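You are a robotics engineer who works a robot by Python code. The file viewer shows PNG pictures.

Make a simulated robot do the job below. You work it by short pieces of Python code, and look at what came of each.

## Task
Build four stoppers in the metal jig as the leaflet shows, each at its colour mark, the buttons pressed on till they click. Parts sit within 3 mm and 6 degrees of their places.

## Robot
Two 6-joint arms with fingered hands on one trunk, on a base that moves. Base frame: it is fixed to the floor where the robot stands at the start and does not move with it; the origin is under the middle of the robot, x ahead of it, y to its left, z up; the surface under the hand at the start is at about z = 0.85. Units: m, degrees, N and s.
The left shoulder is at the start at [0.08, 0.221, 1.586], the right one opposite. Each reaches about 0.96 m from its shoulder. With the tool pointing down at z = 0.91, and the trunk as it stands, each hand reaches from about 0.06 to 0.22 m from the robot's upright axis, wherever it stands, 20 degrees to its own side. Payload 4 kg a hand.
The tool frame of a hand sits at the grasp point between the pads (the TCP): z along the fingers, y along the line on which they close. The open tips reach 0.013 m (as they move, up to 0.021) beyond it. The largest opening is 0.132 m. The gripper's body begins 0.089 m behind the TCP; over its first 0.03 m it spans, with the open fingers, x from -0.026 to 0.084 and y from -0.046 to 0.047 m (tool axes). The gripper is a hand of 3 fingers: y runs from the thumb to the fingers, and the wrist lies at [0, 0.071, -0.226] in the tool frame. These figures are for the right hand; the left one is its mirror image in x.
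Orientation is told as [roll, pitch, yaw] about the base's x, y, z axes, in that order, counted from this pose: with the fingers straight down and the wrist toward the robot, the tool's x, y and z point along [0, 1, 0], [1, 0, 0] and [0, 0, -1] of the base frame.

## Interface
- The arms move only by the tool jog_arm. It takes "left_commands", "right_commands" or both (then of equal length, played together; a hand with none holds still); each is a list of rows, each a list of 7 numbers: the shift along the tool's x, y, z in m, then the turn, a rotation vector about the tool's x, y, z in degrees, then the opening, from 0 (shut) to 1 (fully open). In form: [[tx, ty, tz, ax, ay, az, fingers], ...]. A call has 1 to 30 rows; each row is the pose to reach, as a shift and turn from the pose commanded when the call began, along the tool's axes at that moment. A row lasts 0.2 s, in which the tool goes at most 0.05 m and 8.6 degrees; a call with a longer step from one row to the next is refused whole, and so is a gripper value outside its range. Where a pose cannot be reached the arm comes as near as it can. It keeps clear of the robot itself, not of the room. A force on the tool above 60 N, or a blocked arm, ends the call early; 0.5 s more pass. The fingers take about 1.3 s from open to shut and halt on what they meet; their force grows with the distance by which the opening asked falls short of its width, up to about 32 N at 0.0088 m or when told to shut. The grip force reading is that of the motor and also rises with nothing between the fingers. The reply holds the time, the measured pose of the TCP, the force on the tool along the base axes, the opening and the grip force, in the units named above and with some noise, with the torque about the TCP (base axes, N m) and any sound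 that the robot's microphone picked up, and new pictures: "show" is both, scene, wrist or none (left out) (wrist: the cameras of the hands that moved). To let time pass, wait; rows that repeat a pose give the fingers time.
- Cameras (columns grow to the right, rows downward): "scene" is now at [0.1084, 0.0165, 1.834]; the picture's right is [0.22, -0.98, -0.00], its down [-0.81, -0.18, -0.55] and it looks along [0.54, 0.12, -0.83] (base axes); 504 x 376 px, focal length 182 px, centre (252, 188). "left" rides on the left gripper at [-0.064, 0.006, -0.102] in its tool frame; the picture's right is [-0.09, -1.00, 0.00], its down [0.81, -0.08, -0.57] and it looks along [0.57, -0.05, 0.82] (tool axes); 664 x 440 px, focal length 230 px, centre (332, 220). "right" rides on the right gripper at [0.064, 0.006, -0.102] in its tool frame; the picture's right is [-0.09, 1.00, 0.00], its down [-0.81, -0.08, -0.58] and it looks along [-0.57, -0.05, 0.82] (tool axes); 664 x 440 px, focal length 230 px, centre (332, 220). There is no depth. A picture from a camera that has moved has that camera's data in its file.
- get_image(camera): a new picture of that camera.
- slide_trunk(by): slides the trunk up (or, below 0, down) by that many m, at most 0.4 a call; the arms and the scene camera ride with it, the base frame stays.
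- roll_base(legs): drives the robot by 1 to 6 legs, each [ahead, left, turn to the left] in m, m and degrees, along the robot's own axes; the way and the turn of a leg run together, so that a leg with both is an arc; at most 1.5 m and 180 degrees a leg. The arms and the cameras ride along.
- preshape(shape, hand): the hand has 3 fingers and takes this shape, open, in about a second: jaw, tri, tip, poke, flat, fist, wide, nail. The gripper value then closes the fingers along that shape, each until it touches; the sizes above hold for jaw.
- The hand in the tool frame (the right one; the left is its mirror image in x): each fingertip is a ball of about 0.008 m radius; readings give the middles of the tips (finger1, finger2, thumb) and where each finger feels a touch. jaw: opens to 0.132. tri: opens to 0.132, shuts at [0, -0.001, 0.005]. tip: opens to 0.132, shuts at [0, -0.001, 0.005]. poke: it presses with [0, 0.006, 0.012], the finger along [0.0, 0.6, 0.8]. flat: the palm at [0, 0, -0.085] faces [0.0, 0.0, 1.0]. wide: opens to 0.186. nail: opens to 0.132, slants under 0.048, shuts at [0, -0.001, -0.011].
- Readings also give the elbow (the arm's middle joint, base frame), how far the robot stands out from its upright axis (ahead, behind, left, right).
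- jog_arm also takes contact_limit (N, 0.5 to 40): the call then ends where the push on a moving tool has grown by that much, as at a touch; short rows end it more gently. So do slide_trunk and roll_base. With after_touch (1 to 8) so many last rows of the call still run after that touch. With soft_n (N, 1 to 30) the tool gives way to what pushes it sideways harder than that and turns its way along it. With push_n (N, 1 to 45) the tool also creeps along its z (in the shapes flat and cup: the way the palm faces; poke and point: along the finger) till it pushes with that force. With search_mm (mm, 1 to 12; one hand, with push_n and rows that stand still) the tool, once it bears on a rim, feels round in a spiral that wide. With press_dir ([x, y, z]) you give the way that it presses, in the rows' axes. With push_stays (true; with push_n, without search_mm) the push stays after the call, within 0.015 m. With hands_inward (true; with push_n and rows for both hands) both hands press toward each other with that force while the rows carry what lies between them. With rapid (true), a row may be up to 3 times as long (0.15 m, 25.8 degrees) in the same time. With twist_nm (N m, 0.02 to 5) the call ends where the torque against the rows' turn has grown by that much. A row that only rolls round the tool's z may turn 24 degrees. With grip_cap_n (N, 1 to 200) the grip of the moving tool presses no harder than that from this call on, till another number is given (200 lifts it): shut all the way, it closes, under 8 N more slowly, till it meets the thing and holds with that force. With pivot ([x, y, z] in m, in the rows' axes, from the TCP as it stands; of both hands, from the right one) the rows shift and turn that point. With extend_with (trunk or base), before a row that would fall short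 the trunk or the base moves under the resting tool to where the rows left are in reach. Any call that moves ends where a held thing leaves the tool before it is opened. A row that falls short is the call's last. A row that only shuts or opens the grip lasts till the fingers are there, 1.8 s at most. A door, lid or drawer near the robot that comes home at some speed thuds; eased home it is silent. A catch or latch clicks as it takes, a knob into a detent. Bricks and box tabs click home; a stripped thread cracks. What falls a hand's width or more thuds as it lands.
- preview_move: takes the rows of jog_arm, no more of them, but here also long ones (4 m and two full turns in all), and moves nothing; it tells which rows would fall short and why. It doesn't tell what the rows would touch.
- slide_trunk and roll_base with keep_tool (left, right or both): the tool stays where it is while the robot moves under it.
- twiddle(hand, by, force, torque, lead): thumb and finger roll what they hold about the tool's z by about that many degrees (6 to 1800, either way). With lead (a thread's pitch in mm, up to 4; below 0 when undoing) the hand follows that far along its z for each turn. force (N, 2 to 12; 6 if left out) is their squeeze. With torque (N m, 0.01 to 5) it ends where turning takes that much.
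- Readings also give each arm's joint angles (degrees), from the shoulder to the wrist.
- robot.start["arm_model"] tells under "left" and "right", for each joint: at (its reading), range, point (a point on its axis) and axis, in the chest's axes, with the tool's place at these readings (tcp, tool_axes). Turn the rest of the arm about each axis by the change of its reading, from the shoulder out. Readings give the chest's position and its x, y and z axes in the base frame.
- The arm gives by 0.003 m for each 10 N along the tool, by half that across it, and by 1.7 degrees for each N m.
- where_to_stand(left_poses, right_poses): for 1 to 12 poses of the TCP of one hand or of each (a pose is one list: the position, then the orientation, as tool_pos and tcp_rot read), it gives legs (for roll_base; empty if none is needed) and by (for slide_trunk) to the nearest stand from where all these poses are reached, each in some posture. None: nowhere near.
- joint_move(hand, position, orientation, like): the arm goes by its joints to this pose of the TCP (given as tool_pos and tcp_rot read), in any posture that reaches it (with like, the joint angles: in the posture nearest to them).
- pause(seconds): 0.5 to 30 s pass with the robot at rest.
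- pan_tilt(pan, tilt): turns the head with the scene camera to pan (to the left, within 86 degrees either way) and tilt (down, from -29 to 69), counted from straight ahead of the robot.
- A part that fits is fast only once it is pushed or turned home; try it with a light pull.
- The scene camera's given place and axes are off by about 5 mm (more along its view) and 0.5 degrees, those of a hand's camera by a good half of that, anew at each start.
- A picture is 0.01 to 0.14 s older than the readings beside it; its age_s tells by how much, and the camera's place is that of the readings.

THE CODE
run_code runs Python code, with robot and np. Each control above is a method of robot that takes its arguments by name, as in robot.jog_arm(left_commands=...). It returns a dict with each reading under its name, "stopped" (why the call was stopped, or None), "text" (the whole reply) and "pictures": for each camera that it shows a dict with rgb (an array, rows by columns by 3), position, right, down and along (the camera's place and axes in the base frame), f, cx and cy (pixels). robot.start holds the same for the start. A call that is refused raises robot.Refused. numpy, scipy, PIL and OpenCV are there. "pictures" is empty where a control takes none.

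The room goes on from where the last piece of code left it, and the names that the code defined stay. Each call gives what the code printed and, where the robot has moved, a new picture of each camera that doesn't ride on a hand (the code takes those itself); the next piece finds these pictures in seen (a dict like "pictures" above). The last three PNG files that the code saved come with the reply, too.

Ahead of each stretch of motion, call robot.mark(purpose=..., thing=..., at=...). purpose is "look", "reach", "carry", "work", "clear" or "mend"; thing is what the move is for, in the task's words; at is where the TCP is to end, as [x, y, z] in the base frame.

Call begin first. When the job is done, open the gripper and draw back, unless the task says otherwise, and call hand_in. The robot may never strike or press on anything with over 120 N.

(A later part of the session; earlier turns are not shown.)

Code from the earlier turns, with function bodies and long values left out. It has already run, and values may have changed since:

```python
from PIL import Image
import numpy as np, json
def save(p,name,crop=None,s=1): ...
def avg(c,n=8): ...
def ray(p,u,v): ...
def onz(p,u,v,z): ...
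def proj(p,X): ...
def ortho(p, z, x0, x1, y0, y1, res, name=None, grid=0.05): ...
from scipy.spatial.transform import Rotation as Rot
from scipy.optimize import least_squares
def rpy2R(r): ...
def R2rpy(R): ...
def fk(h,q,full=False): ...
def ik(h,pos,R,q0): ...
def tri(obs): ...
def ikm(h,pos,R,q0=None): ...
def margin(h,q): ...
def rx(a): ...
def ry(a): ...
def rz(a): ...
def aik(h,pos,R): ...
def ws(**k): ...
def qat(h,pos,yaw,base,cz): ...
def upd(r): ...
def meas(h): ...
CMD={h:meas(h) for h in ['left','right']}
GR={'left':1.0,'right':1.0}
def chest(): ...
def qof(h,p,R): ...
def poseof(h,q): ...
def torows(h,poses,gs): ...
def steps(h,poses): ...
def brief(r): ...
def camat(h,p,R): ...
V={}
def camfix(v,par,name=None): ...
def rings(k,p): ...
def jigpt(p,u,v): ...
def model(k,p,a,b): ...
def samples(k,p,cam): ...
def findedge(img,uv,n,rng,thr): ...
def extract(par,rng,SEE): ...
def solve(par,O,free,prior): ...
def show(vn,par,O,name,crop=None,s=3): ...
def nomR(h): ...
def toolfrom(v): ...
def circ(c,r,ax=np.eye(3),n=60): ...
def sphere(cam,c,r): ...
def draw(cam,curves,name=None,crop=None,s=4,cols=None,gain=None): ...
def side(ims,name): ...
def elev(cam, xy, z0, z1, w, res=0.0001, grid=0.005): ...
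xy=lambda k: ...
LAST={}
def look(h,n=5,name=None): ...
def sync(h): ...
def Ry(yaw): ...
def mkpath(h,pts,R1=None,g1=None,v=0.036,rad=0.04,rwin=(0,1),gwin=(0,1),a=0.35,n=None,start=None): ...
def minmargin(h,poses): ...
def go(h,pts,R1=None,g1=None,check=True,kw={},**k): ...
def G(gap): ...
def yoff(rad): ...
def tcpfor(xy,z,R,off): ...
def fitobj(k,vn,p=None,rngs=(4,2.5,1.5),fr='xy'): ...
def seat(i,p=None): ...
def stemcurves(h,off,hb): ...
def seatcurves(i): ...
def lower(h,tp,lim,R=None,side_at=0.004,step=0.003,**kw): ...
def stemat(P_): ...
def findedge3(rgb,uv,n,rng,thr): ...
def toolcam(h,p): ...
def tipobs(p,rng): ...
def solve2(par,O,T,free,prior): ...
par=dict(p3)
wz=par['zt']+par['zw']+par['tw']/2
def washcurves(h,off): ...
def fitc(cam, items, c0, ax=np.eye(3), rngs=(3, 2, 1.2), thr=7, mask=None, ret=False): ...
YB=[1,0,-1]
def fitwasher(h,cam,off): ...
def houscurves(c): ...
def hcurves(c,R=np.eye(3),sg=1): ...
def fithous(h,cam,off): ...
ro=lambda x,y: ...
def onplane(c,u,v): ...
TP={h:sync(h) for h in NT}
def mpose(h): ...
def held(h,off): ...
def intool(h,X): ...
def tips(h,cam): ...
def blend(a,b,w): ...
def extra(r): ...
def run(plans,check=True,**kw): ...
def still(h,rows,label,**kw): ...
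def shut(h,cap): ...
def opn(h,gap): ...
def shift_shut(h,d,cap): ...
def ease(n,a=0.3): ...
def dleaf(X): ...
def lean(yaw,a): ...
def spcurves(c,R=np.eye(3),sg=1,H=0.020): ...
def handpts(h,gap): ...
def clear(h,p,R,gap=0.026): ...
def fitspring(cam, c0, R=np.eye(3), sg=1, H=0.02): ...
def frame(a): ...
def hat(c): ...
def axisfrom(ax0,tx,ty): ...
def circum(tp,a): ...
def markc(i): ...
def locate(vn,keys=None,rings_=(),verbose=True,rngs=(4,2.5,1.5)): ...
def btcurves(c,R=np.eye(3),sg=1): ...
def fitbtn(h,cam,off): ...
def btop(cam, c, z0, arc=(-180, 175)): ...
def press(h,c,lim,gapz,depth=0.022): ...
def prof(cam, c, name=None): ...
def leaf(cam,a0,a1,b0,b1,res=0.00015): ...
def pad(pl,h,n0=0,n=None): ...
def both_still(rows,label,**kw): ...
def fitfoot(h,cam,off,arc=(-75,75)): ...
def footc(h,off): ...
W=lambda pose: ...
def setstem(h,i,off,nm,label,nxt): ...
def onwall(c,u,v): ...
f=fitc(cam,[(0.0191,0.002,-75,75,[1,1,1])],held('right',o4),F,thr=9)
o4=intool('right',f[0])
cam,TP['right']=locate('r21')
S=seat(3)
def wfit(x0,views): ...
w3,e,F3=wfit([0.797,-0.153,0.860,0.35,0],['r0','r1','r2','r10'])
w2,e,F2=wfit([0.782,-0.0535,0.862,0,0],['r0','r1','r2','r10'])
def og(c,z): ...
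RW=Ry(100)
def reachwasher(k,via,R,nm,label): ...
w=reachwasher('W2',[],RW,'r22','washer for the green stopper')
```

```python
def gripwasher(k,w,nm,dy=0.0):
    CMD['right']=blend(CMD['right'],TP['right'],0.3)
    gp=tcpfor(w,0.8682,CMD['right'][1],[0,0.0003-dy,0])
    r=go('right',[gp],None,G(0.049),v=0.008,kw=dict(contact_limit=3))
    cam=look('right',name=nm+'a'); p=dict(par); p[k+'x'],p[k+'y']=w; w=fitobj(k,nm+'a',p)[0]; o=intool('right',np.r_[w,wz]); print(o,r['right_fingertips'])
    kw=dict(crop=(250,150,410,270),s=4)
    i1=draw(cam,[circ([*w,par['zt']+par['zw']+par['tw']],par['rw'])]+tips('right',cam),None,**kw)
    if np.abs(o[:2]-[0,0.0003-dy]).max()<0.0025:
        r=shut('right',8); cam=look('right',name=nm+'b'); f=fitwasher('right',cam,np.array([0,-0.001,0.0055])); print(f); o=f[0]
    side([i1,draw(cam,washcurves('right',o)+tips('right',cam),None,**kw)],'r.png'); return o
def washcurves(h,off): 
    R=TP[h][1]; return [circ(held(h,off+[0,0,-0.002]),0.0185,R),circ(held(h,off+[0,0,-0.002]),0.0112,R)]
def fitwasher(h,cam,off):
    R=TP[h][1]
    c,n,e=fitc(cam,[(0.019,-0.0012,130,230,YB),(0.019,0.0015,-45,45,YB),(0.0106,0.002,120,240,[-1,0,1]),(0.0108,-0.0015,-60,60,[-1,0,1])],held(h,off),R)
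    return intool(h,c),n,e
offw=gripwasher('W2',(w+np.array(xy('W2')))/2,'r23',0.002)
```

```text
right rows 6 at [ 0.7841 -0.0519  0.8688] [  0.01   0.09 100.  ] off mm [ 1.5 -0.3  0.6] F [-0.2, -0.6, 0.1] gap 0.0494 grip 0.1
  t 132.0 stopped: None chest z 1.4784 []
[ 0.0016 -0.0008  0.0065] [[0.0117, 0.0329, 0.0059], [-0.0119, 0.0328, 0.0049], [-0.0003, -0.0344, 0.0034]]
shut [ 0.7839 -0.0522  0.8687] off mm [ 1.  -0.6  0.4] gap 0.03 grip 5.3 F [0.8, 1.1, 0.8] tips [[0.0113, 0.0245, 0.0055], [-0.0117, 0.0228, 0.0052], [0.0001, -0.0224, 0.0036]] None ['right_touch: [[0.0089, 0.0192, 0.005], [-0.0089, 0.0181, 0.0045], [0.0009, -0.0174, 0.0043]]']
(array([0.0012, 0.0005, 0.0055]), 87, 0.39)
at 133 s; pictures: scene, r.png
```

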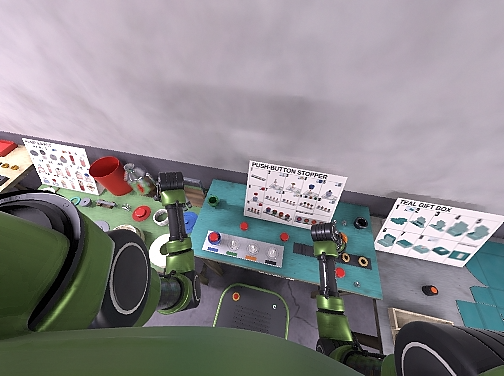

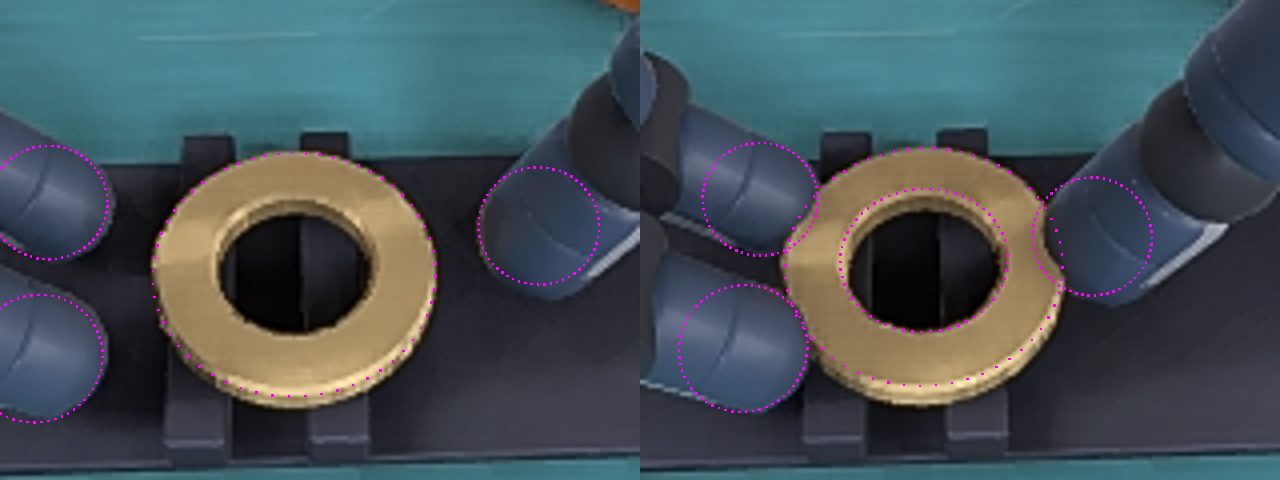

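```python
def carrywasher(i,off,yaw,nm,label,via=[]):
    S=seat(i); R2=Ry(yaw); hp=tcpfor(S,S[2]+0.05+0.011,R2,off); p0=CMD['right'][0]
    robot.mark(purpose='carry',thing=label,at=[hp[0],hp[1],0.883])
    pr=mkpath('right',[[p0[0],p0[1],0.945]]+via+[[hp[0],hp[1],0.958],hp],R2,v=0.036,rad=0.025,rwin=(.05,.93),a=0.22)
    print(minmargin('right',pr[0]),min(clear('right',p,R_,.05).min() for p,R_ in pr[0]))
    r=run({'right':pr})
    look('right',name=nm); cam,TP['right']=locate(nm)
    f=fitwasher('right',cam,off); st=fitc(cam,[(0.0191,0.0028,-80,80,[1,1,1])],S)
    print(f,'washer-seat',held('right',f[0])-S,'stem-seat',st[0]-S,st[1:],'cmd-true',CMD['right'][0]-TP['right'][0])
    draw(cam,washcurves('right',f[0])+stemat(S)+seatcurves(i),'r.png',crop=(240,100,424,280),s=5,cols=[(255,0,255)]*2+[(0,255,0)]*2+[(255,0,0)]*2)
    return f[0],st[0]
offw,st=carrywasher(1,offw,198,'r24','washer onto the stem in the green seat')
```

```text
[19 17 17 17 17 18 19 20 21 22 24 26 28 31 34 36 37 37] 90
right rows 18 at [0.6893 0.3484 0.9295] [  -0.01   -0.09 -161.9 ] off mm [-0.5 -1.4 -0.5] F [0.1, 0.1, -0.4] gap 0.0303 grip 8.0
  t 138.2 stopped: None chest z 1.4773 ['right_touch: [[0.0094, 0.0197, 0.005], [-0.0091, 0.0172, 0.0049], [0.0011, -0.0168, 0.0043]]']
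locate r24 shift mm [-0.2 -0.1 -2.1] +- [0.2 0.2 0.5] rot deg [-0.02 -0.01 -0.13] 66 res 0.22
(array([0.001 , 0.0006, 0.0055]), 90, 0.31) washer-seat [-0.0008 -0.0013  0.0584] stem-seat [-0.0007  0.0003  0.    ] (33, 0.17) cmd-true [0.0006 0.0013 0.0025]
at 138 s; pictures: scene, r.png
```

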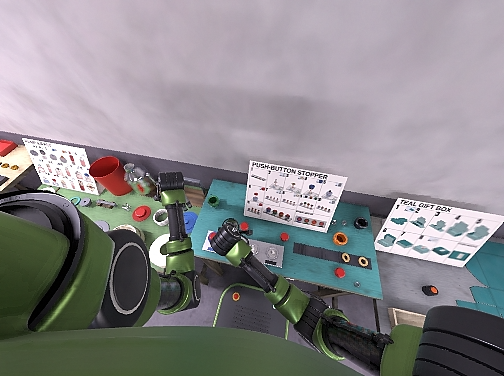

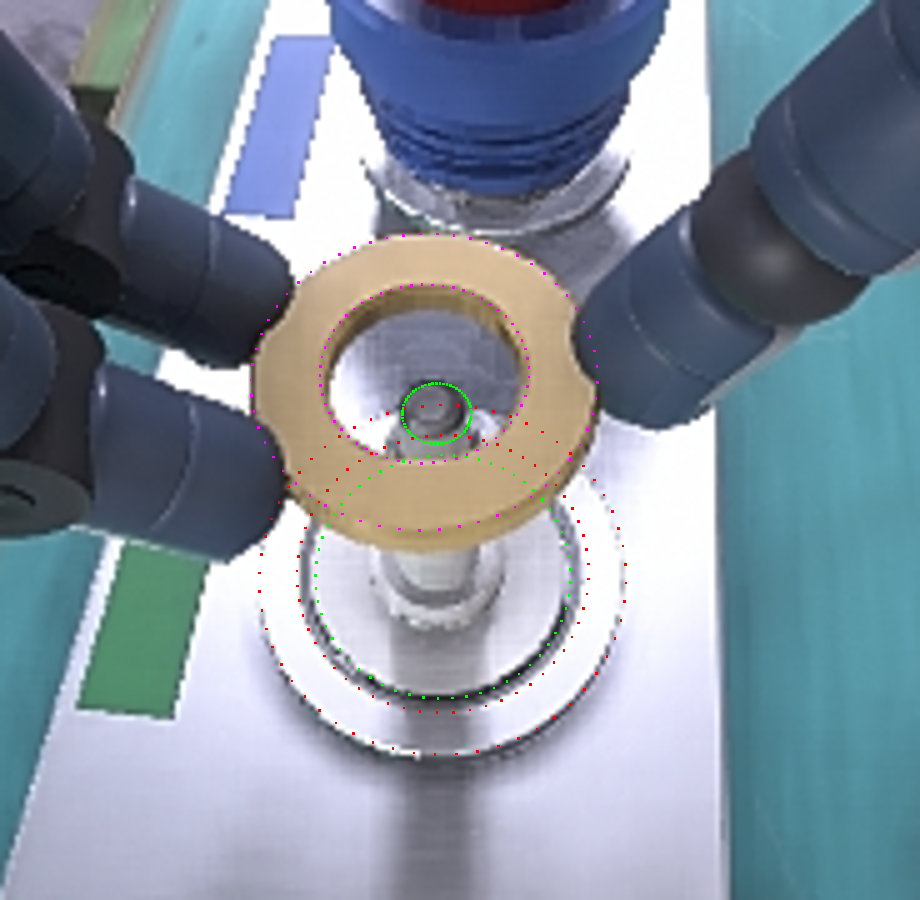

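```python
def setwasher(i,off,st,nm,label,nxt,tol=0.0014):
    S=seat(i); h='right'; c=blend(CMD[h],TP[h],0.3); CMD[h]=(np.r_[c[0][:2],CMD[h][0][2]],CMD[h][1])
    tp=tcpfor((st+S)/2,0.8842-off[2],CMD[h][1],off)
    r=lower(h,tp,2.5,side_at=0.006,step=0.0045)
    return checkwasher(i,off,nm,label,nxt,tol)
def checkwasher(i,off,nm,label,nxt,tol=0.0014):
    S=seat(i); h='right'
    look(h,name=nm+'a'); cam,TP[h]=locate(nm+'a')
    f=fitwasher(h,cam,off); wc=held(h,off); f2=fitc(cam,[(0.0191,0.0028,-45,45,[1,1,1])],S); f3=fitc(cam,[(0.0039,0.050,70,290)],S)
    e=wc-(f2[0]+f3[0])/2; print(f,'disc',f2[0]-S,'tip',f3[0]-S,'washer-stem',e)
    kw=dict(crop=(270,120,400,270),s=5,cols=[(255,0,255)]*2+[(0,255,0)]*4)
    i1=draw(cam,washcurves(h,off)+stemat(S),None,**kw); ims=[i1]
    if np.linalg.norm(e[:2])<tol:
        robot.mark(purpose='clear',thing=label,at=nxt)
        r=opn(h,0.052); look(h,name=nm+'b'); cam,TP[h]=locate(nm+'b')
        ims.append(draw(cam,[circ(S+[0,0,z],rr) for rr,z in [(0.0185,0.0075),(0.0112,0.0075),(0.004,0.0495)]],None,**kw))
    side(ims,'r.png'); return e
e=setwasher(1,offw,st,'r25','washer on the stem in the green seat',[0.69,0.349,0.955])
```

```text
right rows 11 at [0.6909 0.3504 0.8848] [   0.1    -0.1  -161.97] off mm [1.4 0.7 0.6] F [-0.3, 0.5, -0.6] gap 0.0303 grip 8.2
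  t 140.8 stopped: None chest z 1.4773 ['right_touch: [[0.0091, 0.0188, 0.0046], [-0.0085, 0.0171, 0.0042], [0.0008, -0.0169, 0.0047]]']
locate r25a shift mm [ 0.1 -1.7 -1.3] +- [0.2 0.2 0.4] rot deg [-0.04 -0.02 -0.05] 53 res 0.18
(array([0.0009, 0.0004, 0.0055]), 64, 0.41) disc [-0.0008  0.0003  0.    ] tip [-0.0006  0.0004  0.    ] washer-stem [ 0.0018 -0.0013  0.0145]
at 141 s; pictures: scene, r.png
```

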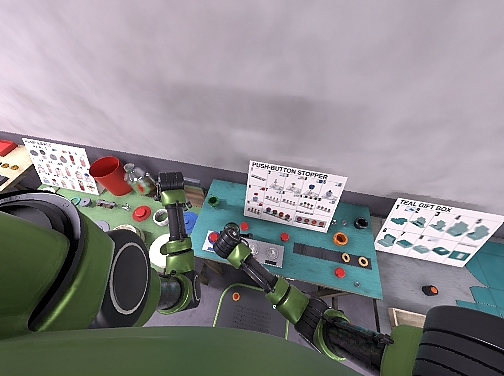

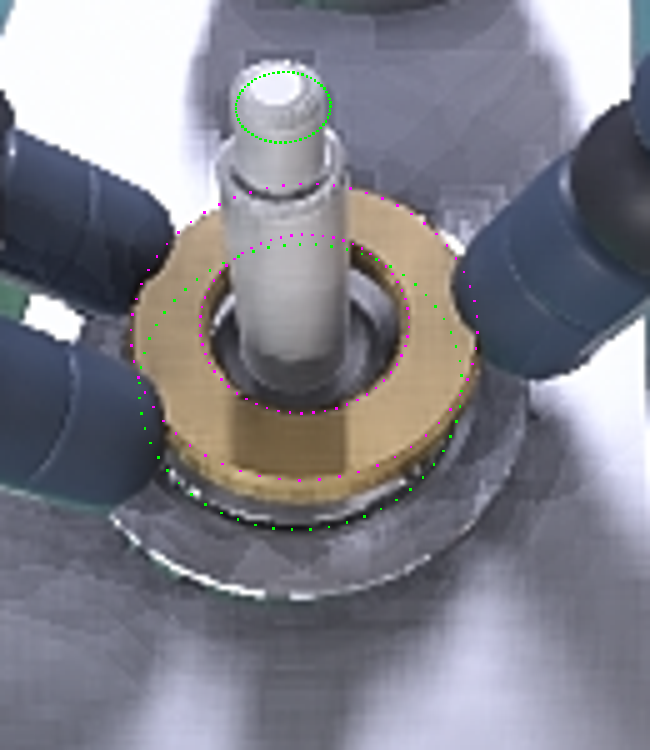

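```python
def nudge(h,d,n=2):
    p0,Rn=CMD[h]; return run({h:([(p0+np.array(d)*(k+1)/n,Rn) for k in range(n)],[GR[h]]*n)},check=False)
r=nudge('right',[-e[0]*0.7,-e[1]*0.7,-0.0007])
e=checkwasher(1,offw,'r26','washer on the stem in the green seat',[0.69,0.349,0.955])
```

```text
right rows 2 at [0.6877 0.3505 0.8842] [   0.09   -0.12 -162.01] off mm [-0.7 -0.2  0.6] F [0.3, 0.1, 0.0] gap 0.0303 grip 7.9
  t 141.5 stopped: None chest z 1.4773 ['right_touch: [[0.0079, 0.0185, 0.005], [-0.0085, 0.017, 0.0042], [0.0003, -0.0171, 0.004]]']
locate r26a shift mm [ 1.4 -1.3 -1.8] +- [0.2 0.2 0.3] rot deg [-0.01 -0.02 -0.01] 53 res 0.25
(array([0.001 , 0.0004, 0.0055]), 64, 0.42) disc [-0.0006  0.0002  0.    ] tip [-0.0006  0.0004  0.    ] washer-stem [-0.0002 -0.0007  0.0134]
open [0.6878 0.3506 0.8843] off mm [-0.6 -0.1  0.6] gap 0.0505 grip 0.2 F [-0.8, 1.0, 0.7] tips [[0.0122, 0.0331, 0.0055], [-0.0118, 0.034, 0.0049], [-0.0002, -0.035, 0.0036]] None []
locate r26b shift mm [ 1.1 -1.3 -2.2] +- [0.2 0.2 0.4] rot deg [ 0.01 -0.02 -0.03] 55 res 0.26
at 143 s; pictures: scene, r.png
```

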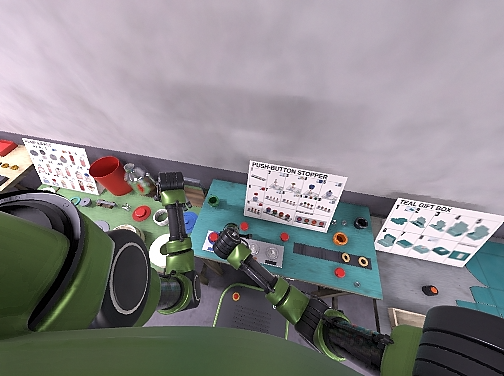

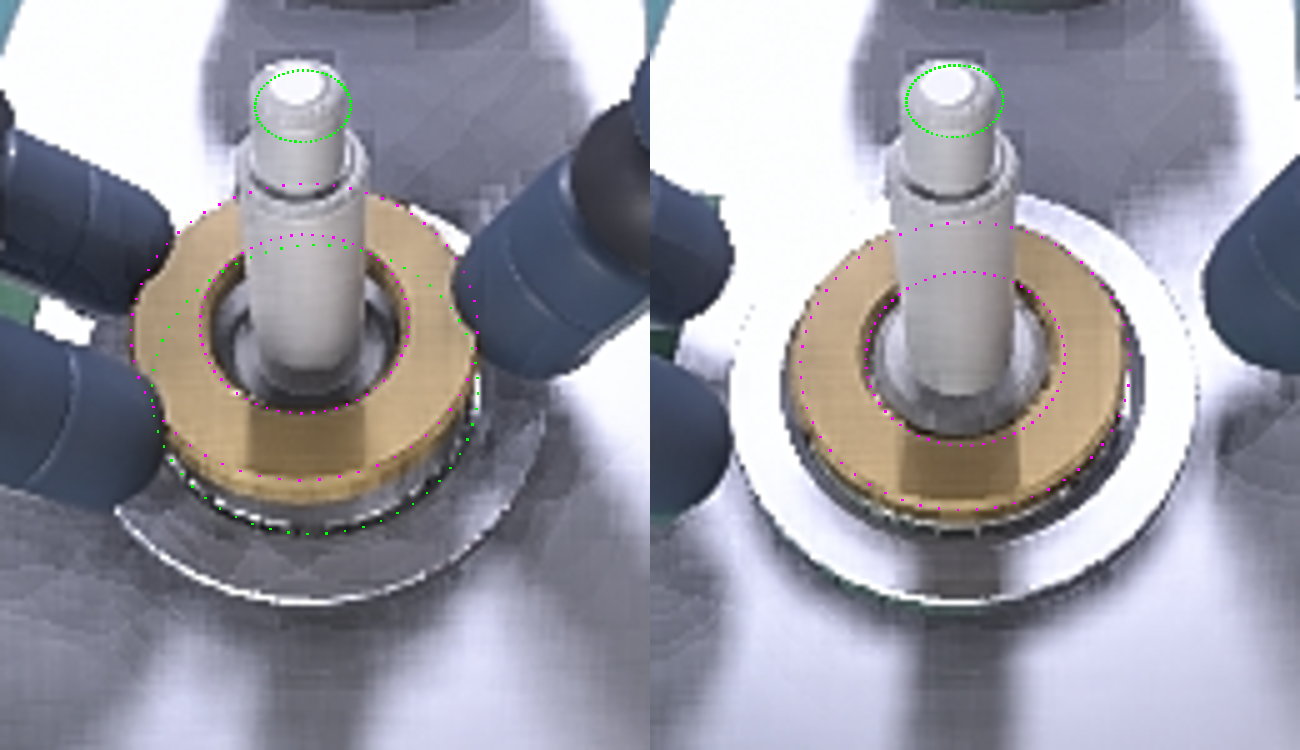

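```python
w=reachwasher('W4',[],Ry(98),'r27','washer for the orange stopper')
save(dict(rgb=np.array(Image.fromarray(LAST['right']['rgb']).rotate(180))),'s.png',(100,150,400,350),4)
```

```text
[43 41 37 34 34 32 30 27 25 23 22 21 20 20 21 22 24 26 27 27 31 34 35 35] 114
right rows 24 at [ 0.8038 -0.23    0.8933] [ 0.04 -0.07 98.03] off mm [ 0.4 -0.3 -1.2] F [0.0, 0.7, 0.0] gap 0.0523 grip 0.0
  t 148.5 stopped: None chest z 1.4775 []
(array([ 0.8029, -0.2285]), 48, 0.26296106120007223) (np.float64(0.8033935473526531), np.float64(-0.22935140750892727))
at 148 s; pictures: scene, r.png, s.png
```

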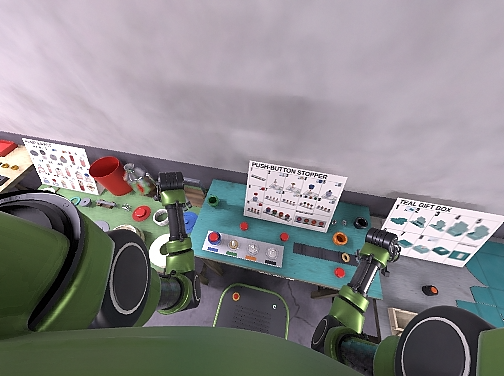

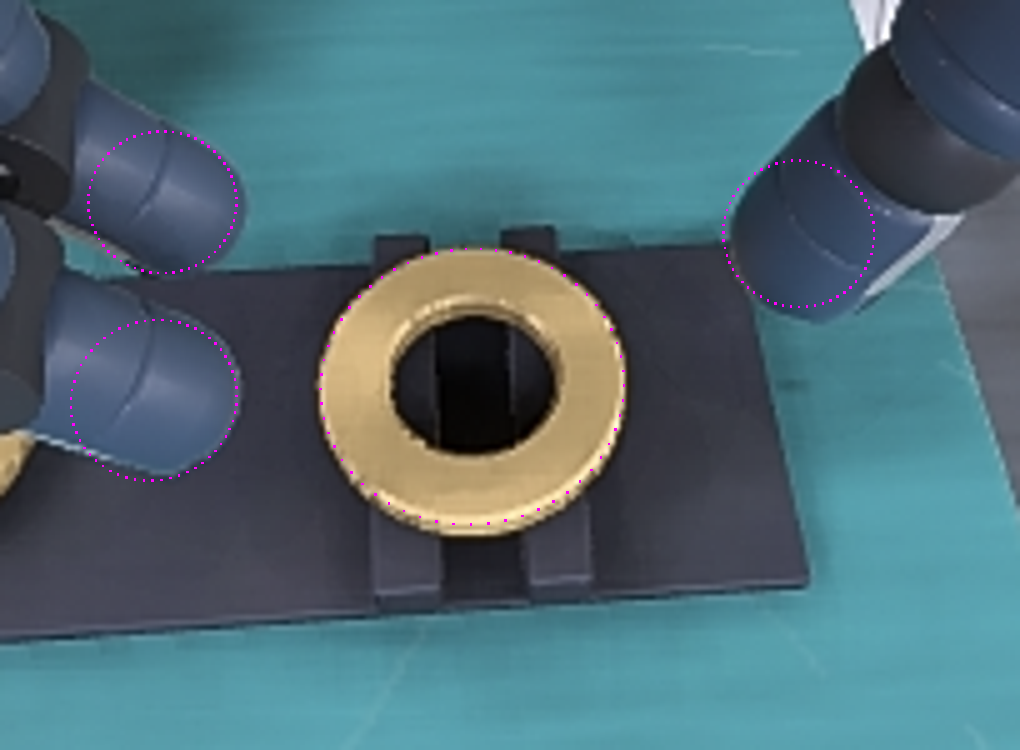

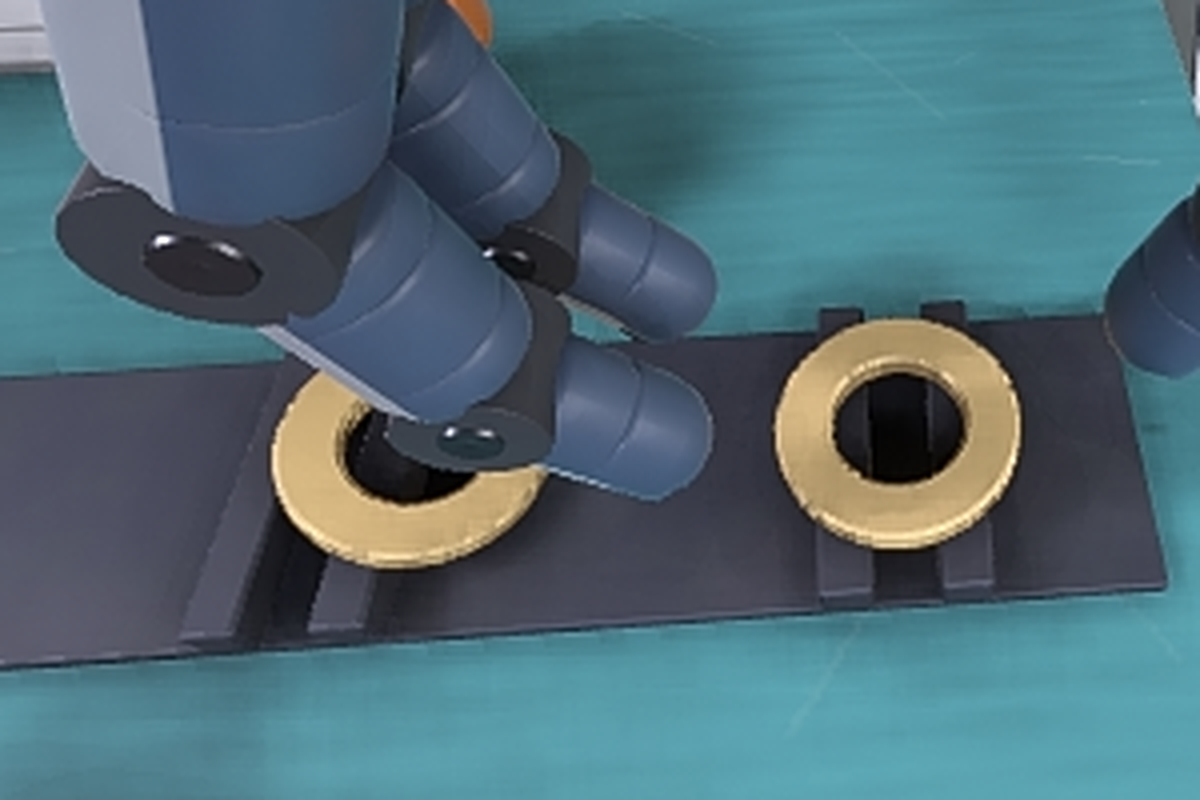

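```python
offw=gripwasher('W4',(w+np.array(xy('W4')))/2,'r28',0.0)
```

```text
right rows 6 at [ 0.803  -0.23    0.8693] [-0.01 -0.04 98.04] off mm [-0.2 -0.8  1.1] F [0.1, 0.5, -1.3] gap 0.049 grip 0.1
  t 150.1 stopped: None chest z 1.4775 []
[-0.002   0.0014  0.007 ] [[0.012, 0.0328, 0.0049], [-0.0122, 0.0331, 0.0053], [-0.0004, -0.0336, 0.0042]]
shut [ 0.8028 -0.2299  0.8693] off mm [-0.4 -0.6  0.9] gap 0.0299 grip 7.7 F [0.2, -0.2, 0.1] tips [[0.012, 0.0222, 0.0048], [-0.012, 0.0251, 0.0064], [0.0001, -0.0235, 0.004]] None ['right_touch: [[0.0067, 0.0196, 0.0047], [-0.0099, 0.0186, 0.0044], [-0.0013, -0.0172, 0.0036]]']
(array([-0.0021,  0.0007,  0.0055]), 82, 0.45)
at 152 s; pictures: scene, r.png
```

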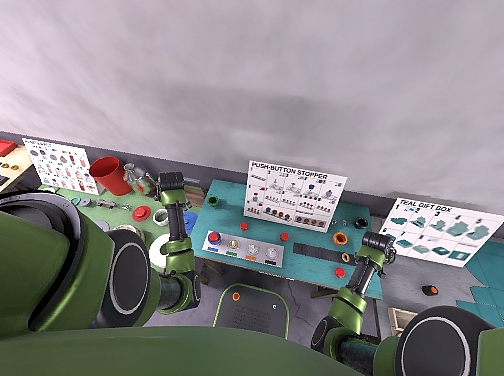

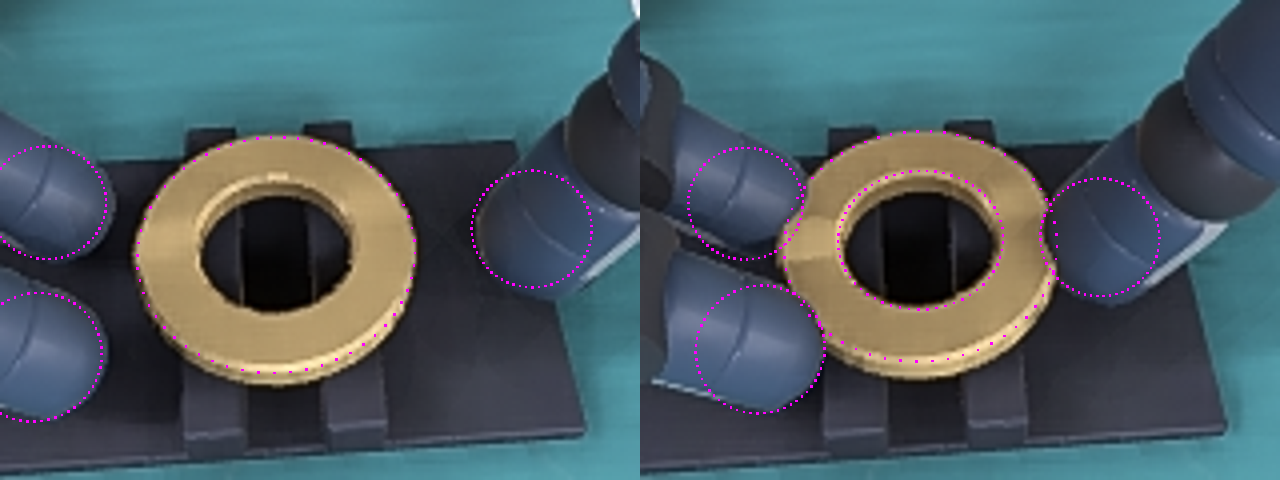

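```python
offw,st=carrywasher(2,offw,178,'r29','washer onto the stem in the orange seat')
```

```text
[37 35 33 31 27 25 23 21 20 20 20 21 22 24 25 26 26 27 28 29] 126
right rows 20 at [0.6996 0.2584 0.9298] [  0.04  -0.01 178.16] off mm [-0.5  1.6 -0.3] F [0.4, 0.2, 0.5] gap 0.0305 grip 8.3
  t 156.4 stopped: None chest z 1.4773 ['right_touch: [[0.0072, 0.0182, 0.0049], [-0.0098, 0.0185, 0.0053], [-0.0024, -0.0168, 0.0038]]']
locate r29 shift mm [ 1.1 -0.6 -1.7] +- [0.2 0.2 0.4] rot deg [-0.04 -0.02 -0.06] 79 res 0.25
(array([-0.003 ,  0.0007,  0.0055]), 89, 0.21) washer-seat [0.0007 0.002  0.059 ] stem-seat [0.     0.0004 0.    ] (32, 0.17) cmd-true [-0.0007 -0.0008  0.0019]
at 156 s; pictures: scene, r.png
```

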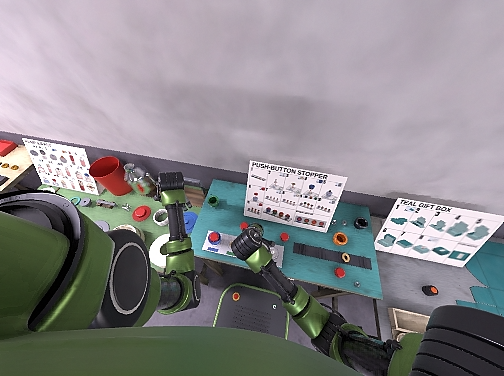

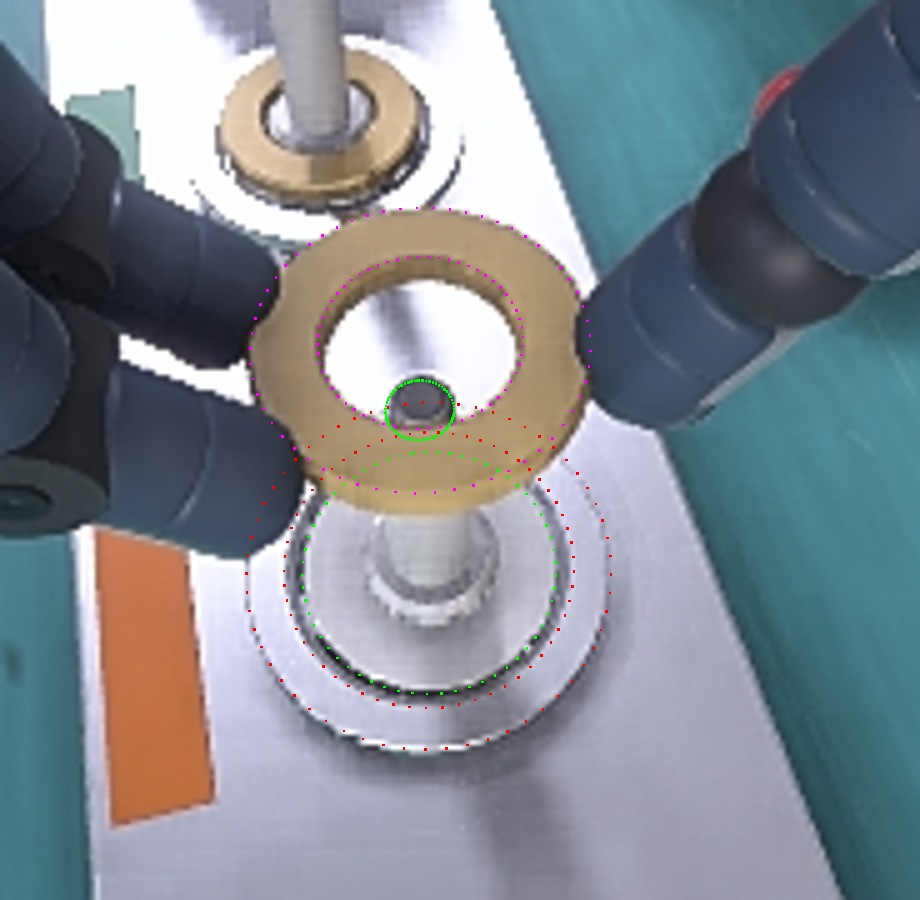

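```python
e=setwasher(2,offw,st,'r30','washer on the stem in the orange seat',[0.70,0.259,0.955])
```

```text
right rows 11 at [0.6999 0.2537 0.8834] [  0.05   0.09 178.17] off mm [-0.2 -2.3 -0.8] F [1.3, 0.7, 0.7] gap 0.0305 grip 8.4
  t 159.1 stopped: None chest z 1.4773 ['right_touch: [[0.0074, 0.0177, 0.0055], [-0.0107, 0.0188, 0.0043], [-0.0025, -0.0177, 0.0034]]']
locate r30a shift mm [ 1.4  0.6 -0.7] +- [0.1 0.1 0.3] rot deg [-0.03 -0.01 -0.04] 82 res 0.25
(array([-0.0031,  0.0005,  0.0055]), 66, 0.21) disc [0.     0.0003 0.    ] tip [0.0002 0.0004 0.    ] washer-stem [ 0.0011 -0.0018  0.0137]
at 159 s; pictures: scene, r.png
```

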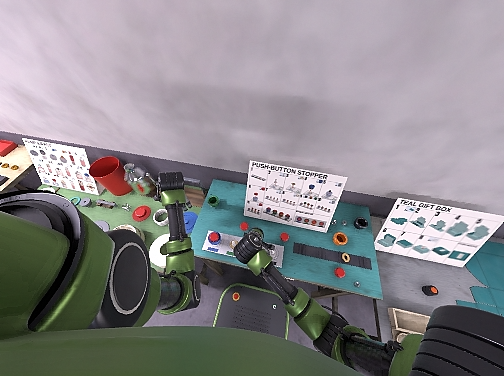

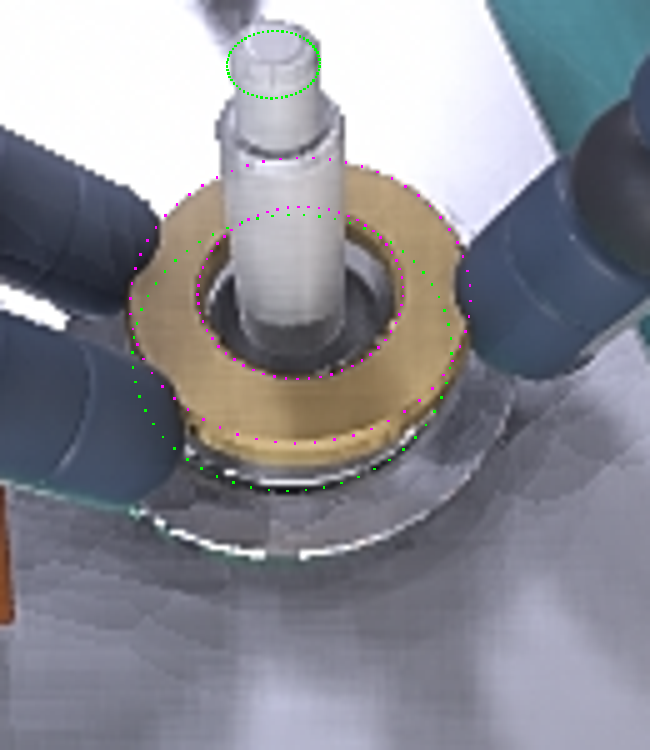

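```python
r=nudge('right',[-e[0]*0.75,-e[1]*0.8,0.0])
e=checkwasher(2,offw,'r31','washer on the stem in the orange seat',[0.70,0.259,0.955])
```

```text
right rows 2 at [0.6977 0.2555 0.8832] [  0.08  -0.02 178.09] off mm [-1.5 -1.6 -0.9] F [-0.3, -0.8, 1.3] gap 0.0305 grip 8.1
  t 159.7 stopped: None chest z 1.4773 ['right_touch: [[0.0073, 0.0183, 0.0052], [-0.0107, 0.0189, 0.0045], [-0.0021, -0.0165, 0.0047]]']
locate r31a shift mm [ 1.5 -0.1 -0.6] +- [0.1 0.1 0.3] rot deg [-0.03 -0.02  0.01] 82 res 0.26
(array([-0.003 ,  0.0006,  0.0055]), 66, 0.27) disc [0.0002 0.0003 0.    ] tip [0.0002 0.0002 0.    ] washer-stem [-0.0012 -0.0006  0.0136]
open [0.6978 0.2556 0.8832] off mm [-1.2 -1.3 -0.7] gap 0.051 grip 0.1 F [-0.8, -0.9, -0.1] tips [[0.0114, 0.0342, 0.0048], [-0.0118, 0.0342, 0.0056], [-0.0009, -0.0348, 0.0043]] None []
locate r31b shift mm [ 1.3 -0.1 -0.7] +- [0.1 0.1 0.3] rot deg [-0.02 -0.01  0.01] 87 res 0.25
at 161 s; pictures: scene, r.png
```

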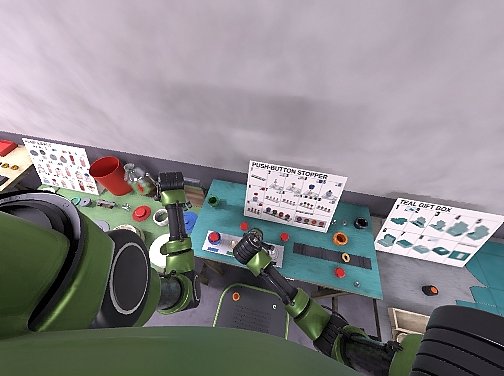

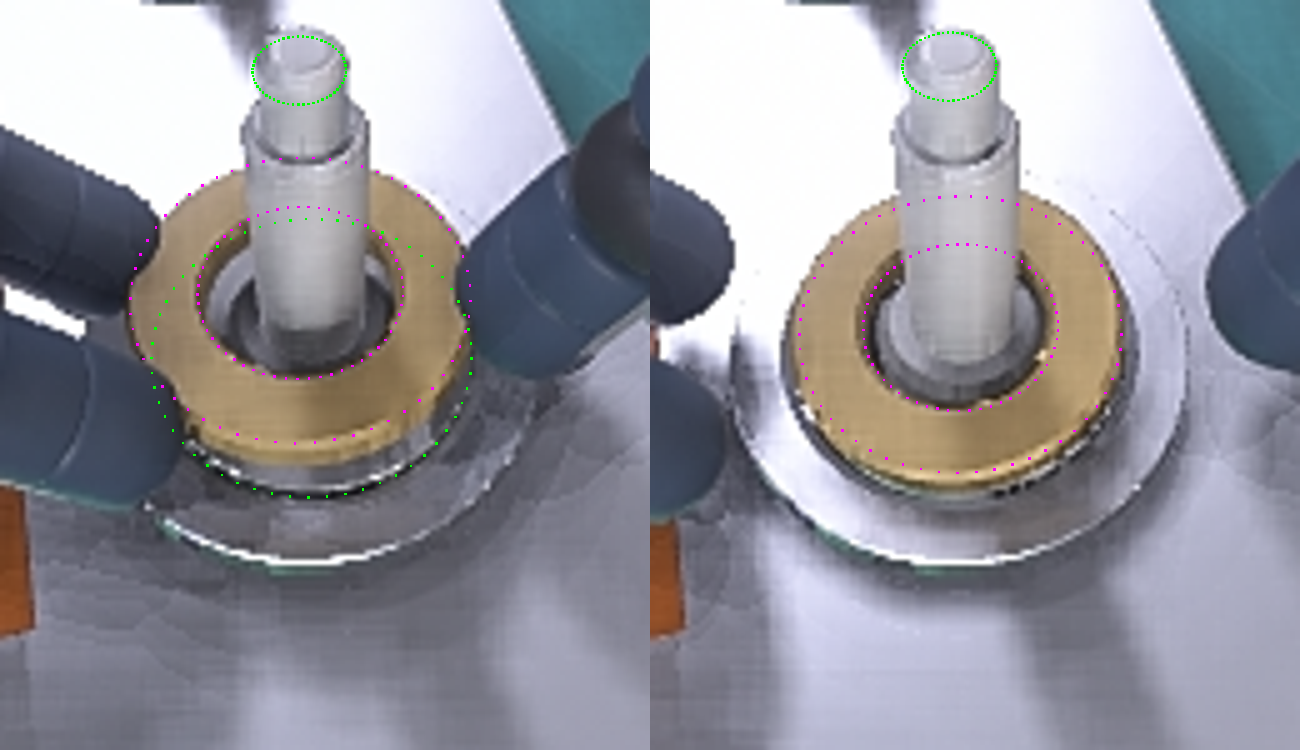

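```python
ims=[]
for vn,i in [('r26b',1),('r31b',2)]:
    cam,_=locate(vn,verbose=False); S=seat(i)
    x=np.r_[S+[0,0,0.0075],0,0]; FR=lambda x: Rot.from_rotvec([x[3],x[4],0]).as_matrix()
    for rng in (3,2,1.2):
        O=[]
        for rr,sg in [(0.0187,1),(0.0112,-1)]:
            t=np.radians(np.arange(0,360,6.)); L=np.stack([rr*np.cos(t),rr*np.sin(t),0*t],1); uv=proj(cam,x[:3]+L@FR(x).T); n=uv-uv.mean(0); n/=np.linalg.norm(n,axis=1)[:,None]; n*=sg
            pt,ok=findedge(cam['rgb'].astype(float)@[1.,0,-1],uv,n,rng,6); O.append((L[ok],pt[ok],n[ok]))
        s=least_squares(lambda x: np.r_[np.concatenate([((pt-proj(cam,x[:3]+L@FR(x).T))*n).sum(1) for L,pt,n in O]),(x[2]-S[2]-.008)*500],x,x_scale=[1e-3]*3+[.05]*2,loss='soft_l1',f_scale=.4); x=s.x
    print(vn,x[:3]-S,np.degrees(x[3:]))
    ims.append(draw(cam,[],None,crop=(295,150,380,240),s=8))
side(ims,'r.png')
```

```text
r26b [-0.0006 -0.0009  0.0084] [ 3.4216 -0.1752]
r31b [-0.0004 -0.0003  0.0096] [ 1.7668 -3.0661]
at 161 s; pictures: r.png
```

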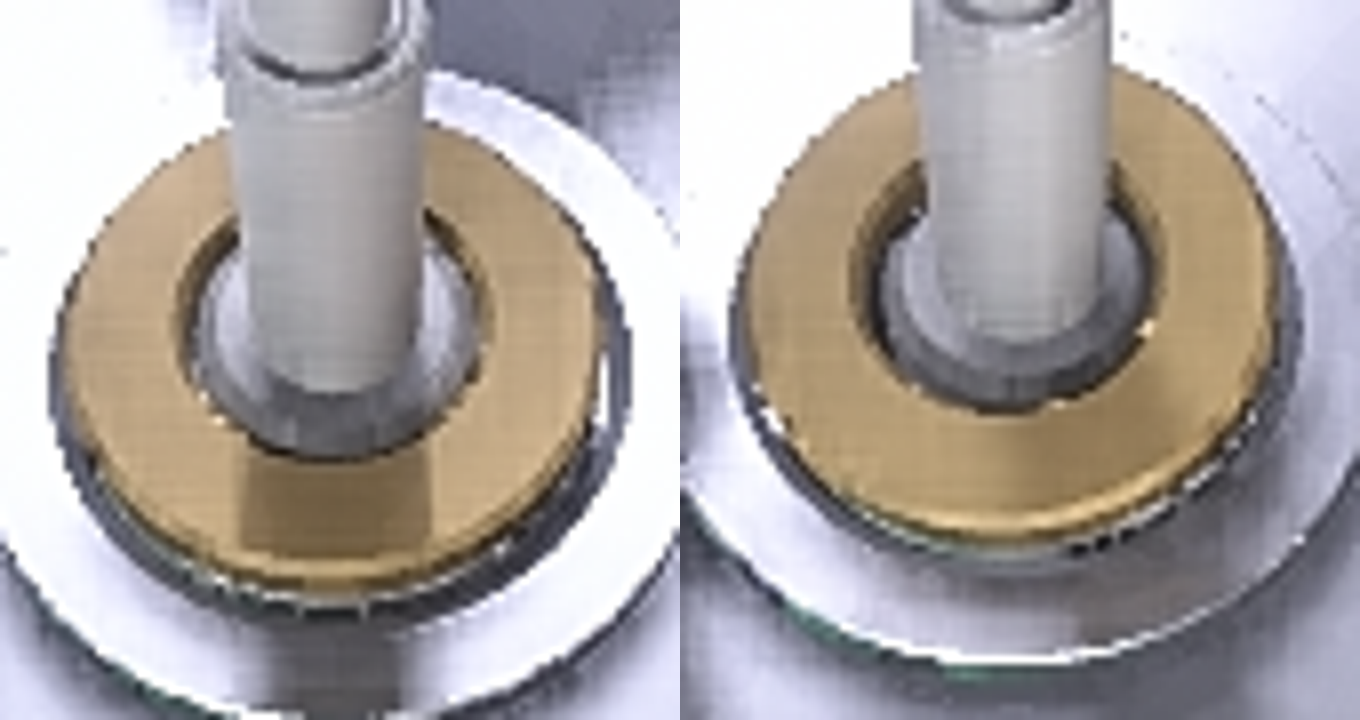

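```python
S=seat(2); h='right'; c=blend(CMD[h],TP[h],0.6); CMD[h]=(np.r_[c[0][:2],CMD[h][0][2]],CMD[h][1]); p0,Rn=CMD[h]
t=tcpfor(S+[0,0.0003,0],p0[2],Rn,[0,0.0012,0])
robot.mark(purpose='mend',thing='washer in the orange seat, pressed flat',at=[t[0],t[1],0.885])
poses=[((p0+t)/2+[0,0,0.006],Rn),(t+[0,0,0.011],Rn),(t+[0,0,0.011],Rn),(t+[0,0,0.0105],Rn)]; gs=[GR[h],G(0.04),G(0.026),G(0.015)]
r=run({h:(poses,gs)})
look(h,name='r32'); cam,TP[h]=locate('r32')
tp_=[held(h,x)-S for x in r['right_fingertips']]; print(tp_,[np.linalg.norm(x[:2]) for x in tp_])
i1=draw(cam,tips(h,cam),None,crop=(280,130,400,260),s=5)
r=lower(h,CMD[h][0]-[0,0,0.012],4,step=0.0015)
look(h,name='r33'); cam,TP[h]=locate('r33'); print([held(h,x)-S for x in r['right_fingertips']])
side([i1,draw(cam,tips(h,cam),None,crop=(280,130,400,260),s=5)],'r.png')
```

```text
right rows 4 at [0.7007 0.26   0.8938] [ -0.02   0.09 178.12] off mm [-0.   0.9 -0.4] F [-0.5, 1.1, 0.2] gap 0.015 grip 0.1
  t 163.8 stopped: None chest z 1.4773 []
locate r32 shift mm [ 0.7 -0.1 -0.9] +- [0.1 0.1 0.4] rot deg [-0.04 -0.01 -0.01] 71 res 0.27
[array([-0.014 , -0.0098,  0.0243]), array([-0.0133,  0.0131,  0.0247]), array([0.0191, 0.0006, 0.0248])] [np.float64(0.017091135731863386), np.float64(0.018668118466897674), np.float64(0.01913629195072596)]
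right rows 9 at [0.7014 0.2603 0.8873] [  0.07  -0.1  177.99] off mm [0.7 1.1 5.1] F [-0.1, -0.8, 1.2] gap 0.0145 grip 0.1
  t 165.9 stopped: stopped in row 8 (right hand): the force on the tool changed by as much as was asked; the  chest z 1.4773 ['right_touch: [-, [-0.0097, 0.0148, 0.0155], -]']
locate r33 shift mm [ 0.4 -1.1 -1. ] +- [0.1 0.1 0.4] rot deg [-0.03 -0.02  0.05] 60 res 0.27
[array([-0.0144, -0.0111,  0.0183]), array([-0.0129,  0.0125,  0.018 ]), array([ 0.0195, -0.0001,  0.018 ])]
at 166 s; pictures: scene, r.png
```

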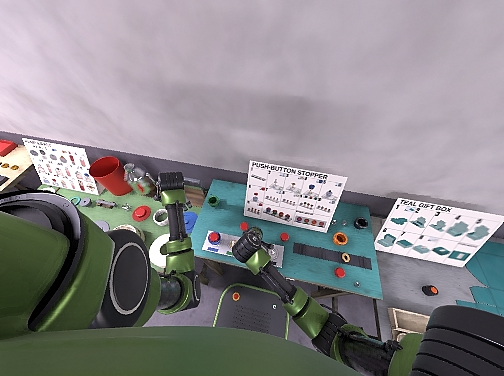

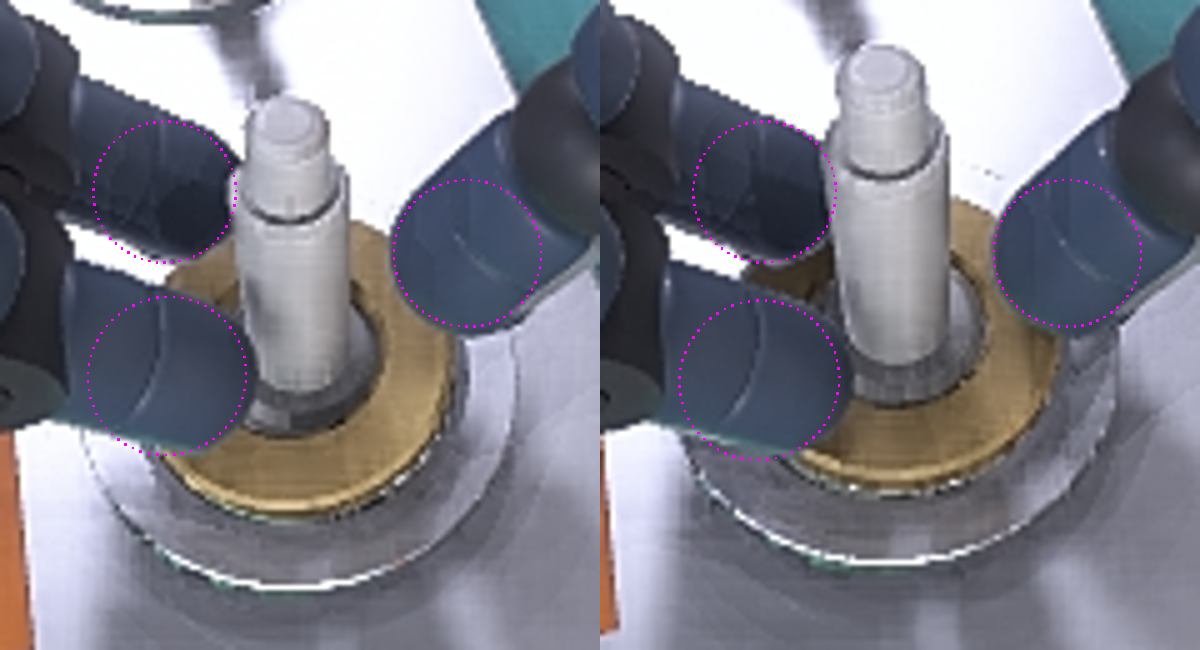

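```python
CMD['right']=(TP['right'][0].copy(),CMD['right'][1])
robot.mark(purpose='clear',thing='washer on the stem in the orange seat',at=[0.70,0.259,0.955])
r=still('right',[[0,0,-0.003,0,0,0,GR['right']],[0,0,-0.004,0,0,0,G(0.036)],[0,0,-0.004,0,0,0,G(0.056)]],'open')
look('right',name='r34'); cam,TP['right']=locate('r34')
side([draw(cam,[],None,crop=(295,150,380,240),s=8),draw(cam,[circ(S+[0,0,z],rr) for rr,z in [(0.0185,0.0075),(0.0112,0.0075),(0.004,0.0495)]],None,crop=(295,150,380,240),s=8)],'r.png')
```

```text
open [0.7013 0.2597 0.8926] off mm [-0.5  0.5  2.3] gap 0.0549 grip 0.0 F [0.0, -0.3, 0.0] tips [[0.0117, 0.0356, 0.0047], [-0.0126, 0.0357, 0.0059], [-0.0001, -0.0372, 0.0039]] None []
locate r34 shift mm [ 0.7 -0.2 -2.9] +- [0.1 0.1 0.3] rot deg [-0.08 -0.02 -0.05] 90 res 0.25
at 167 s; pictures: scene, r.png
```

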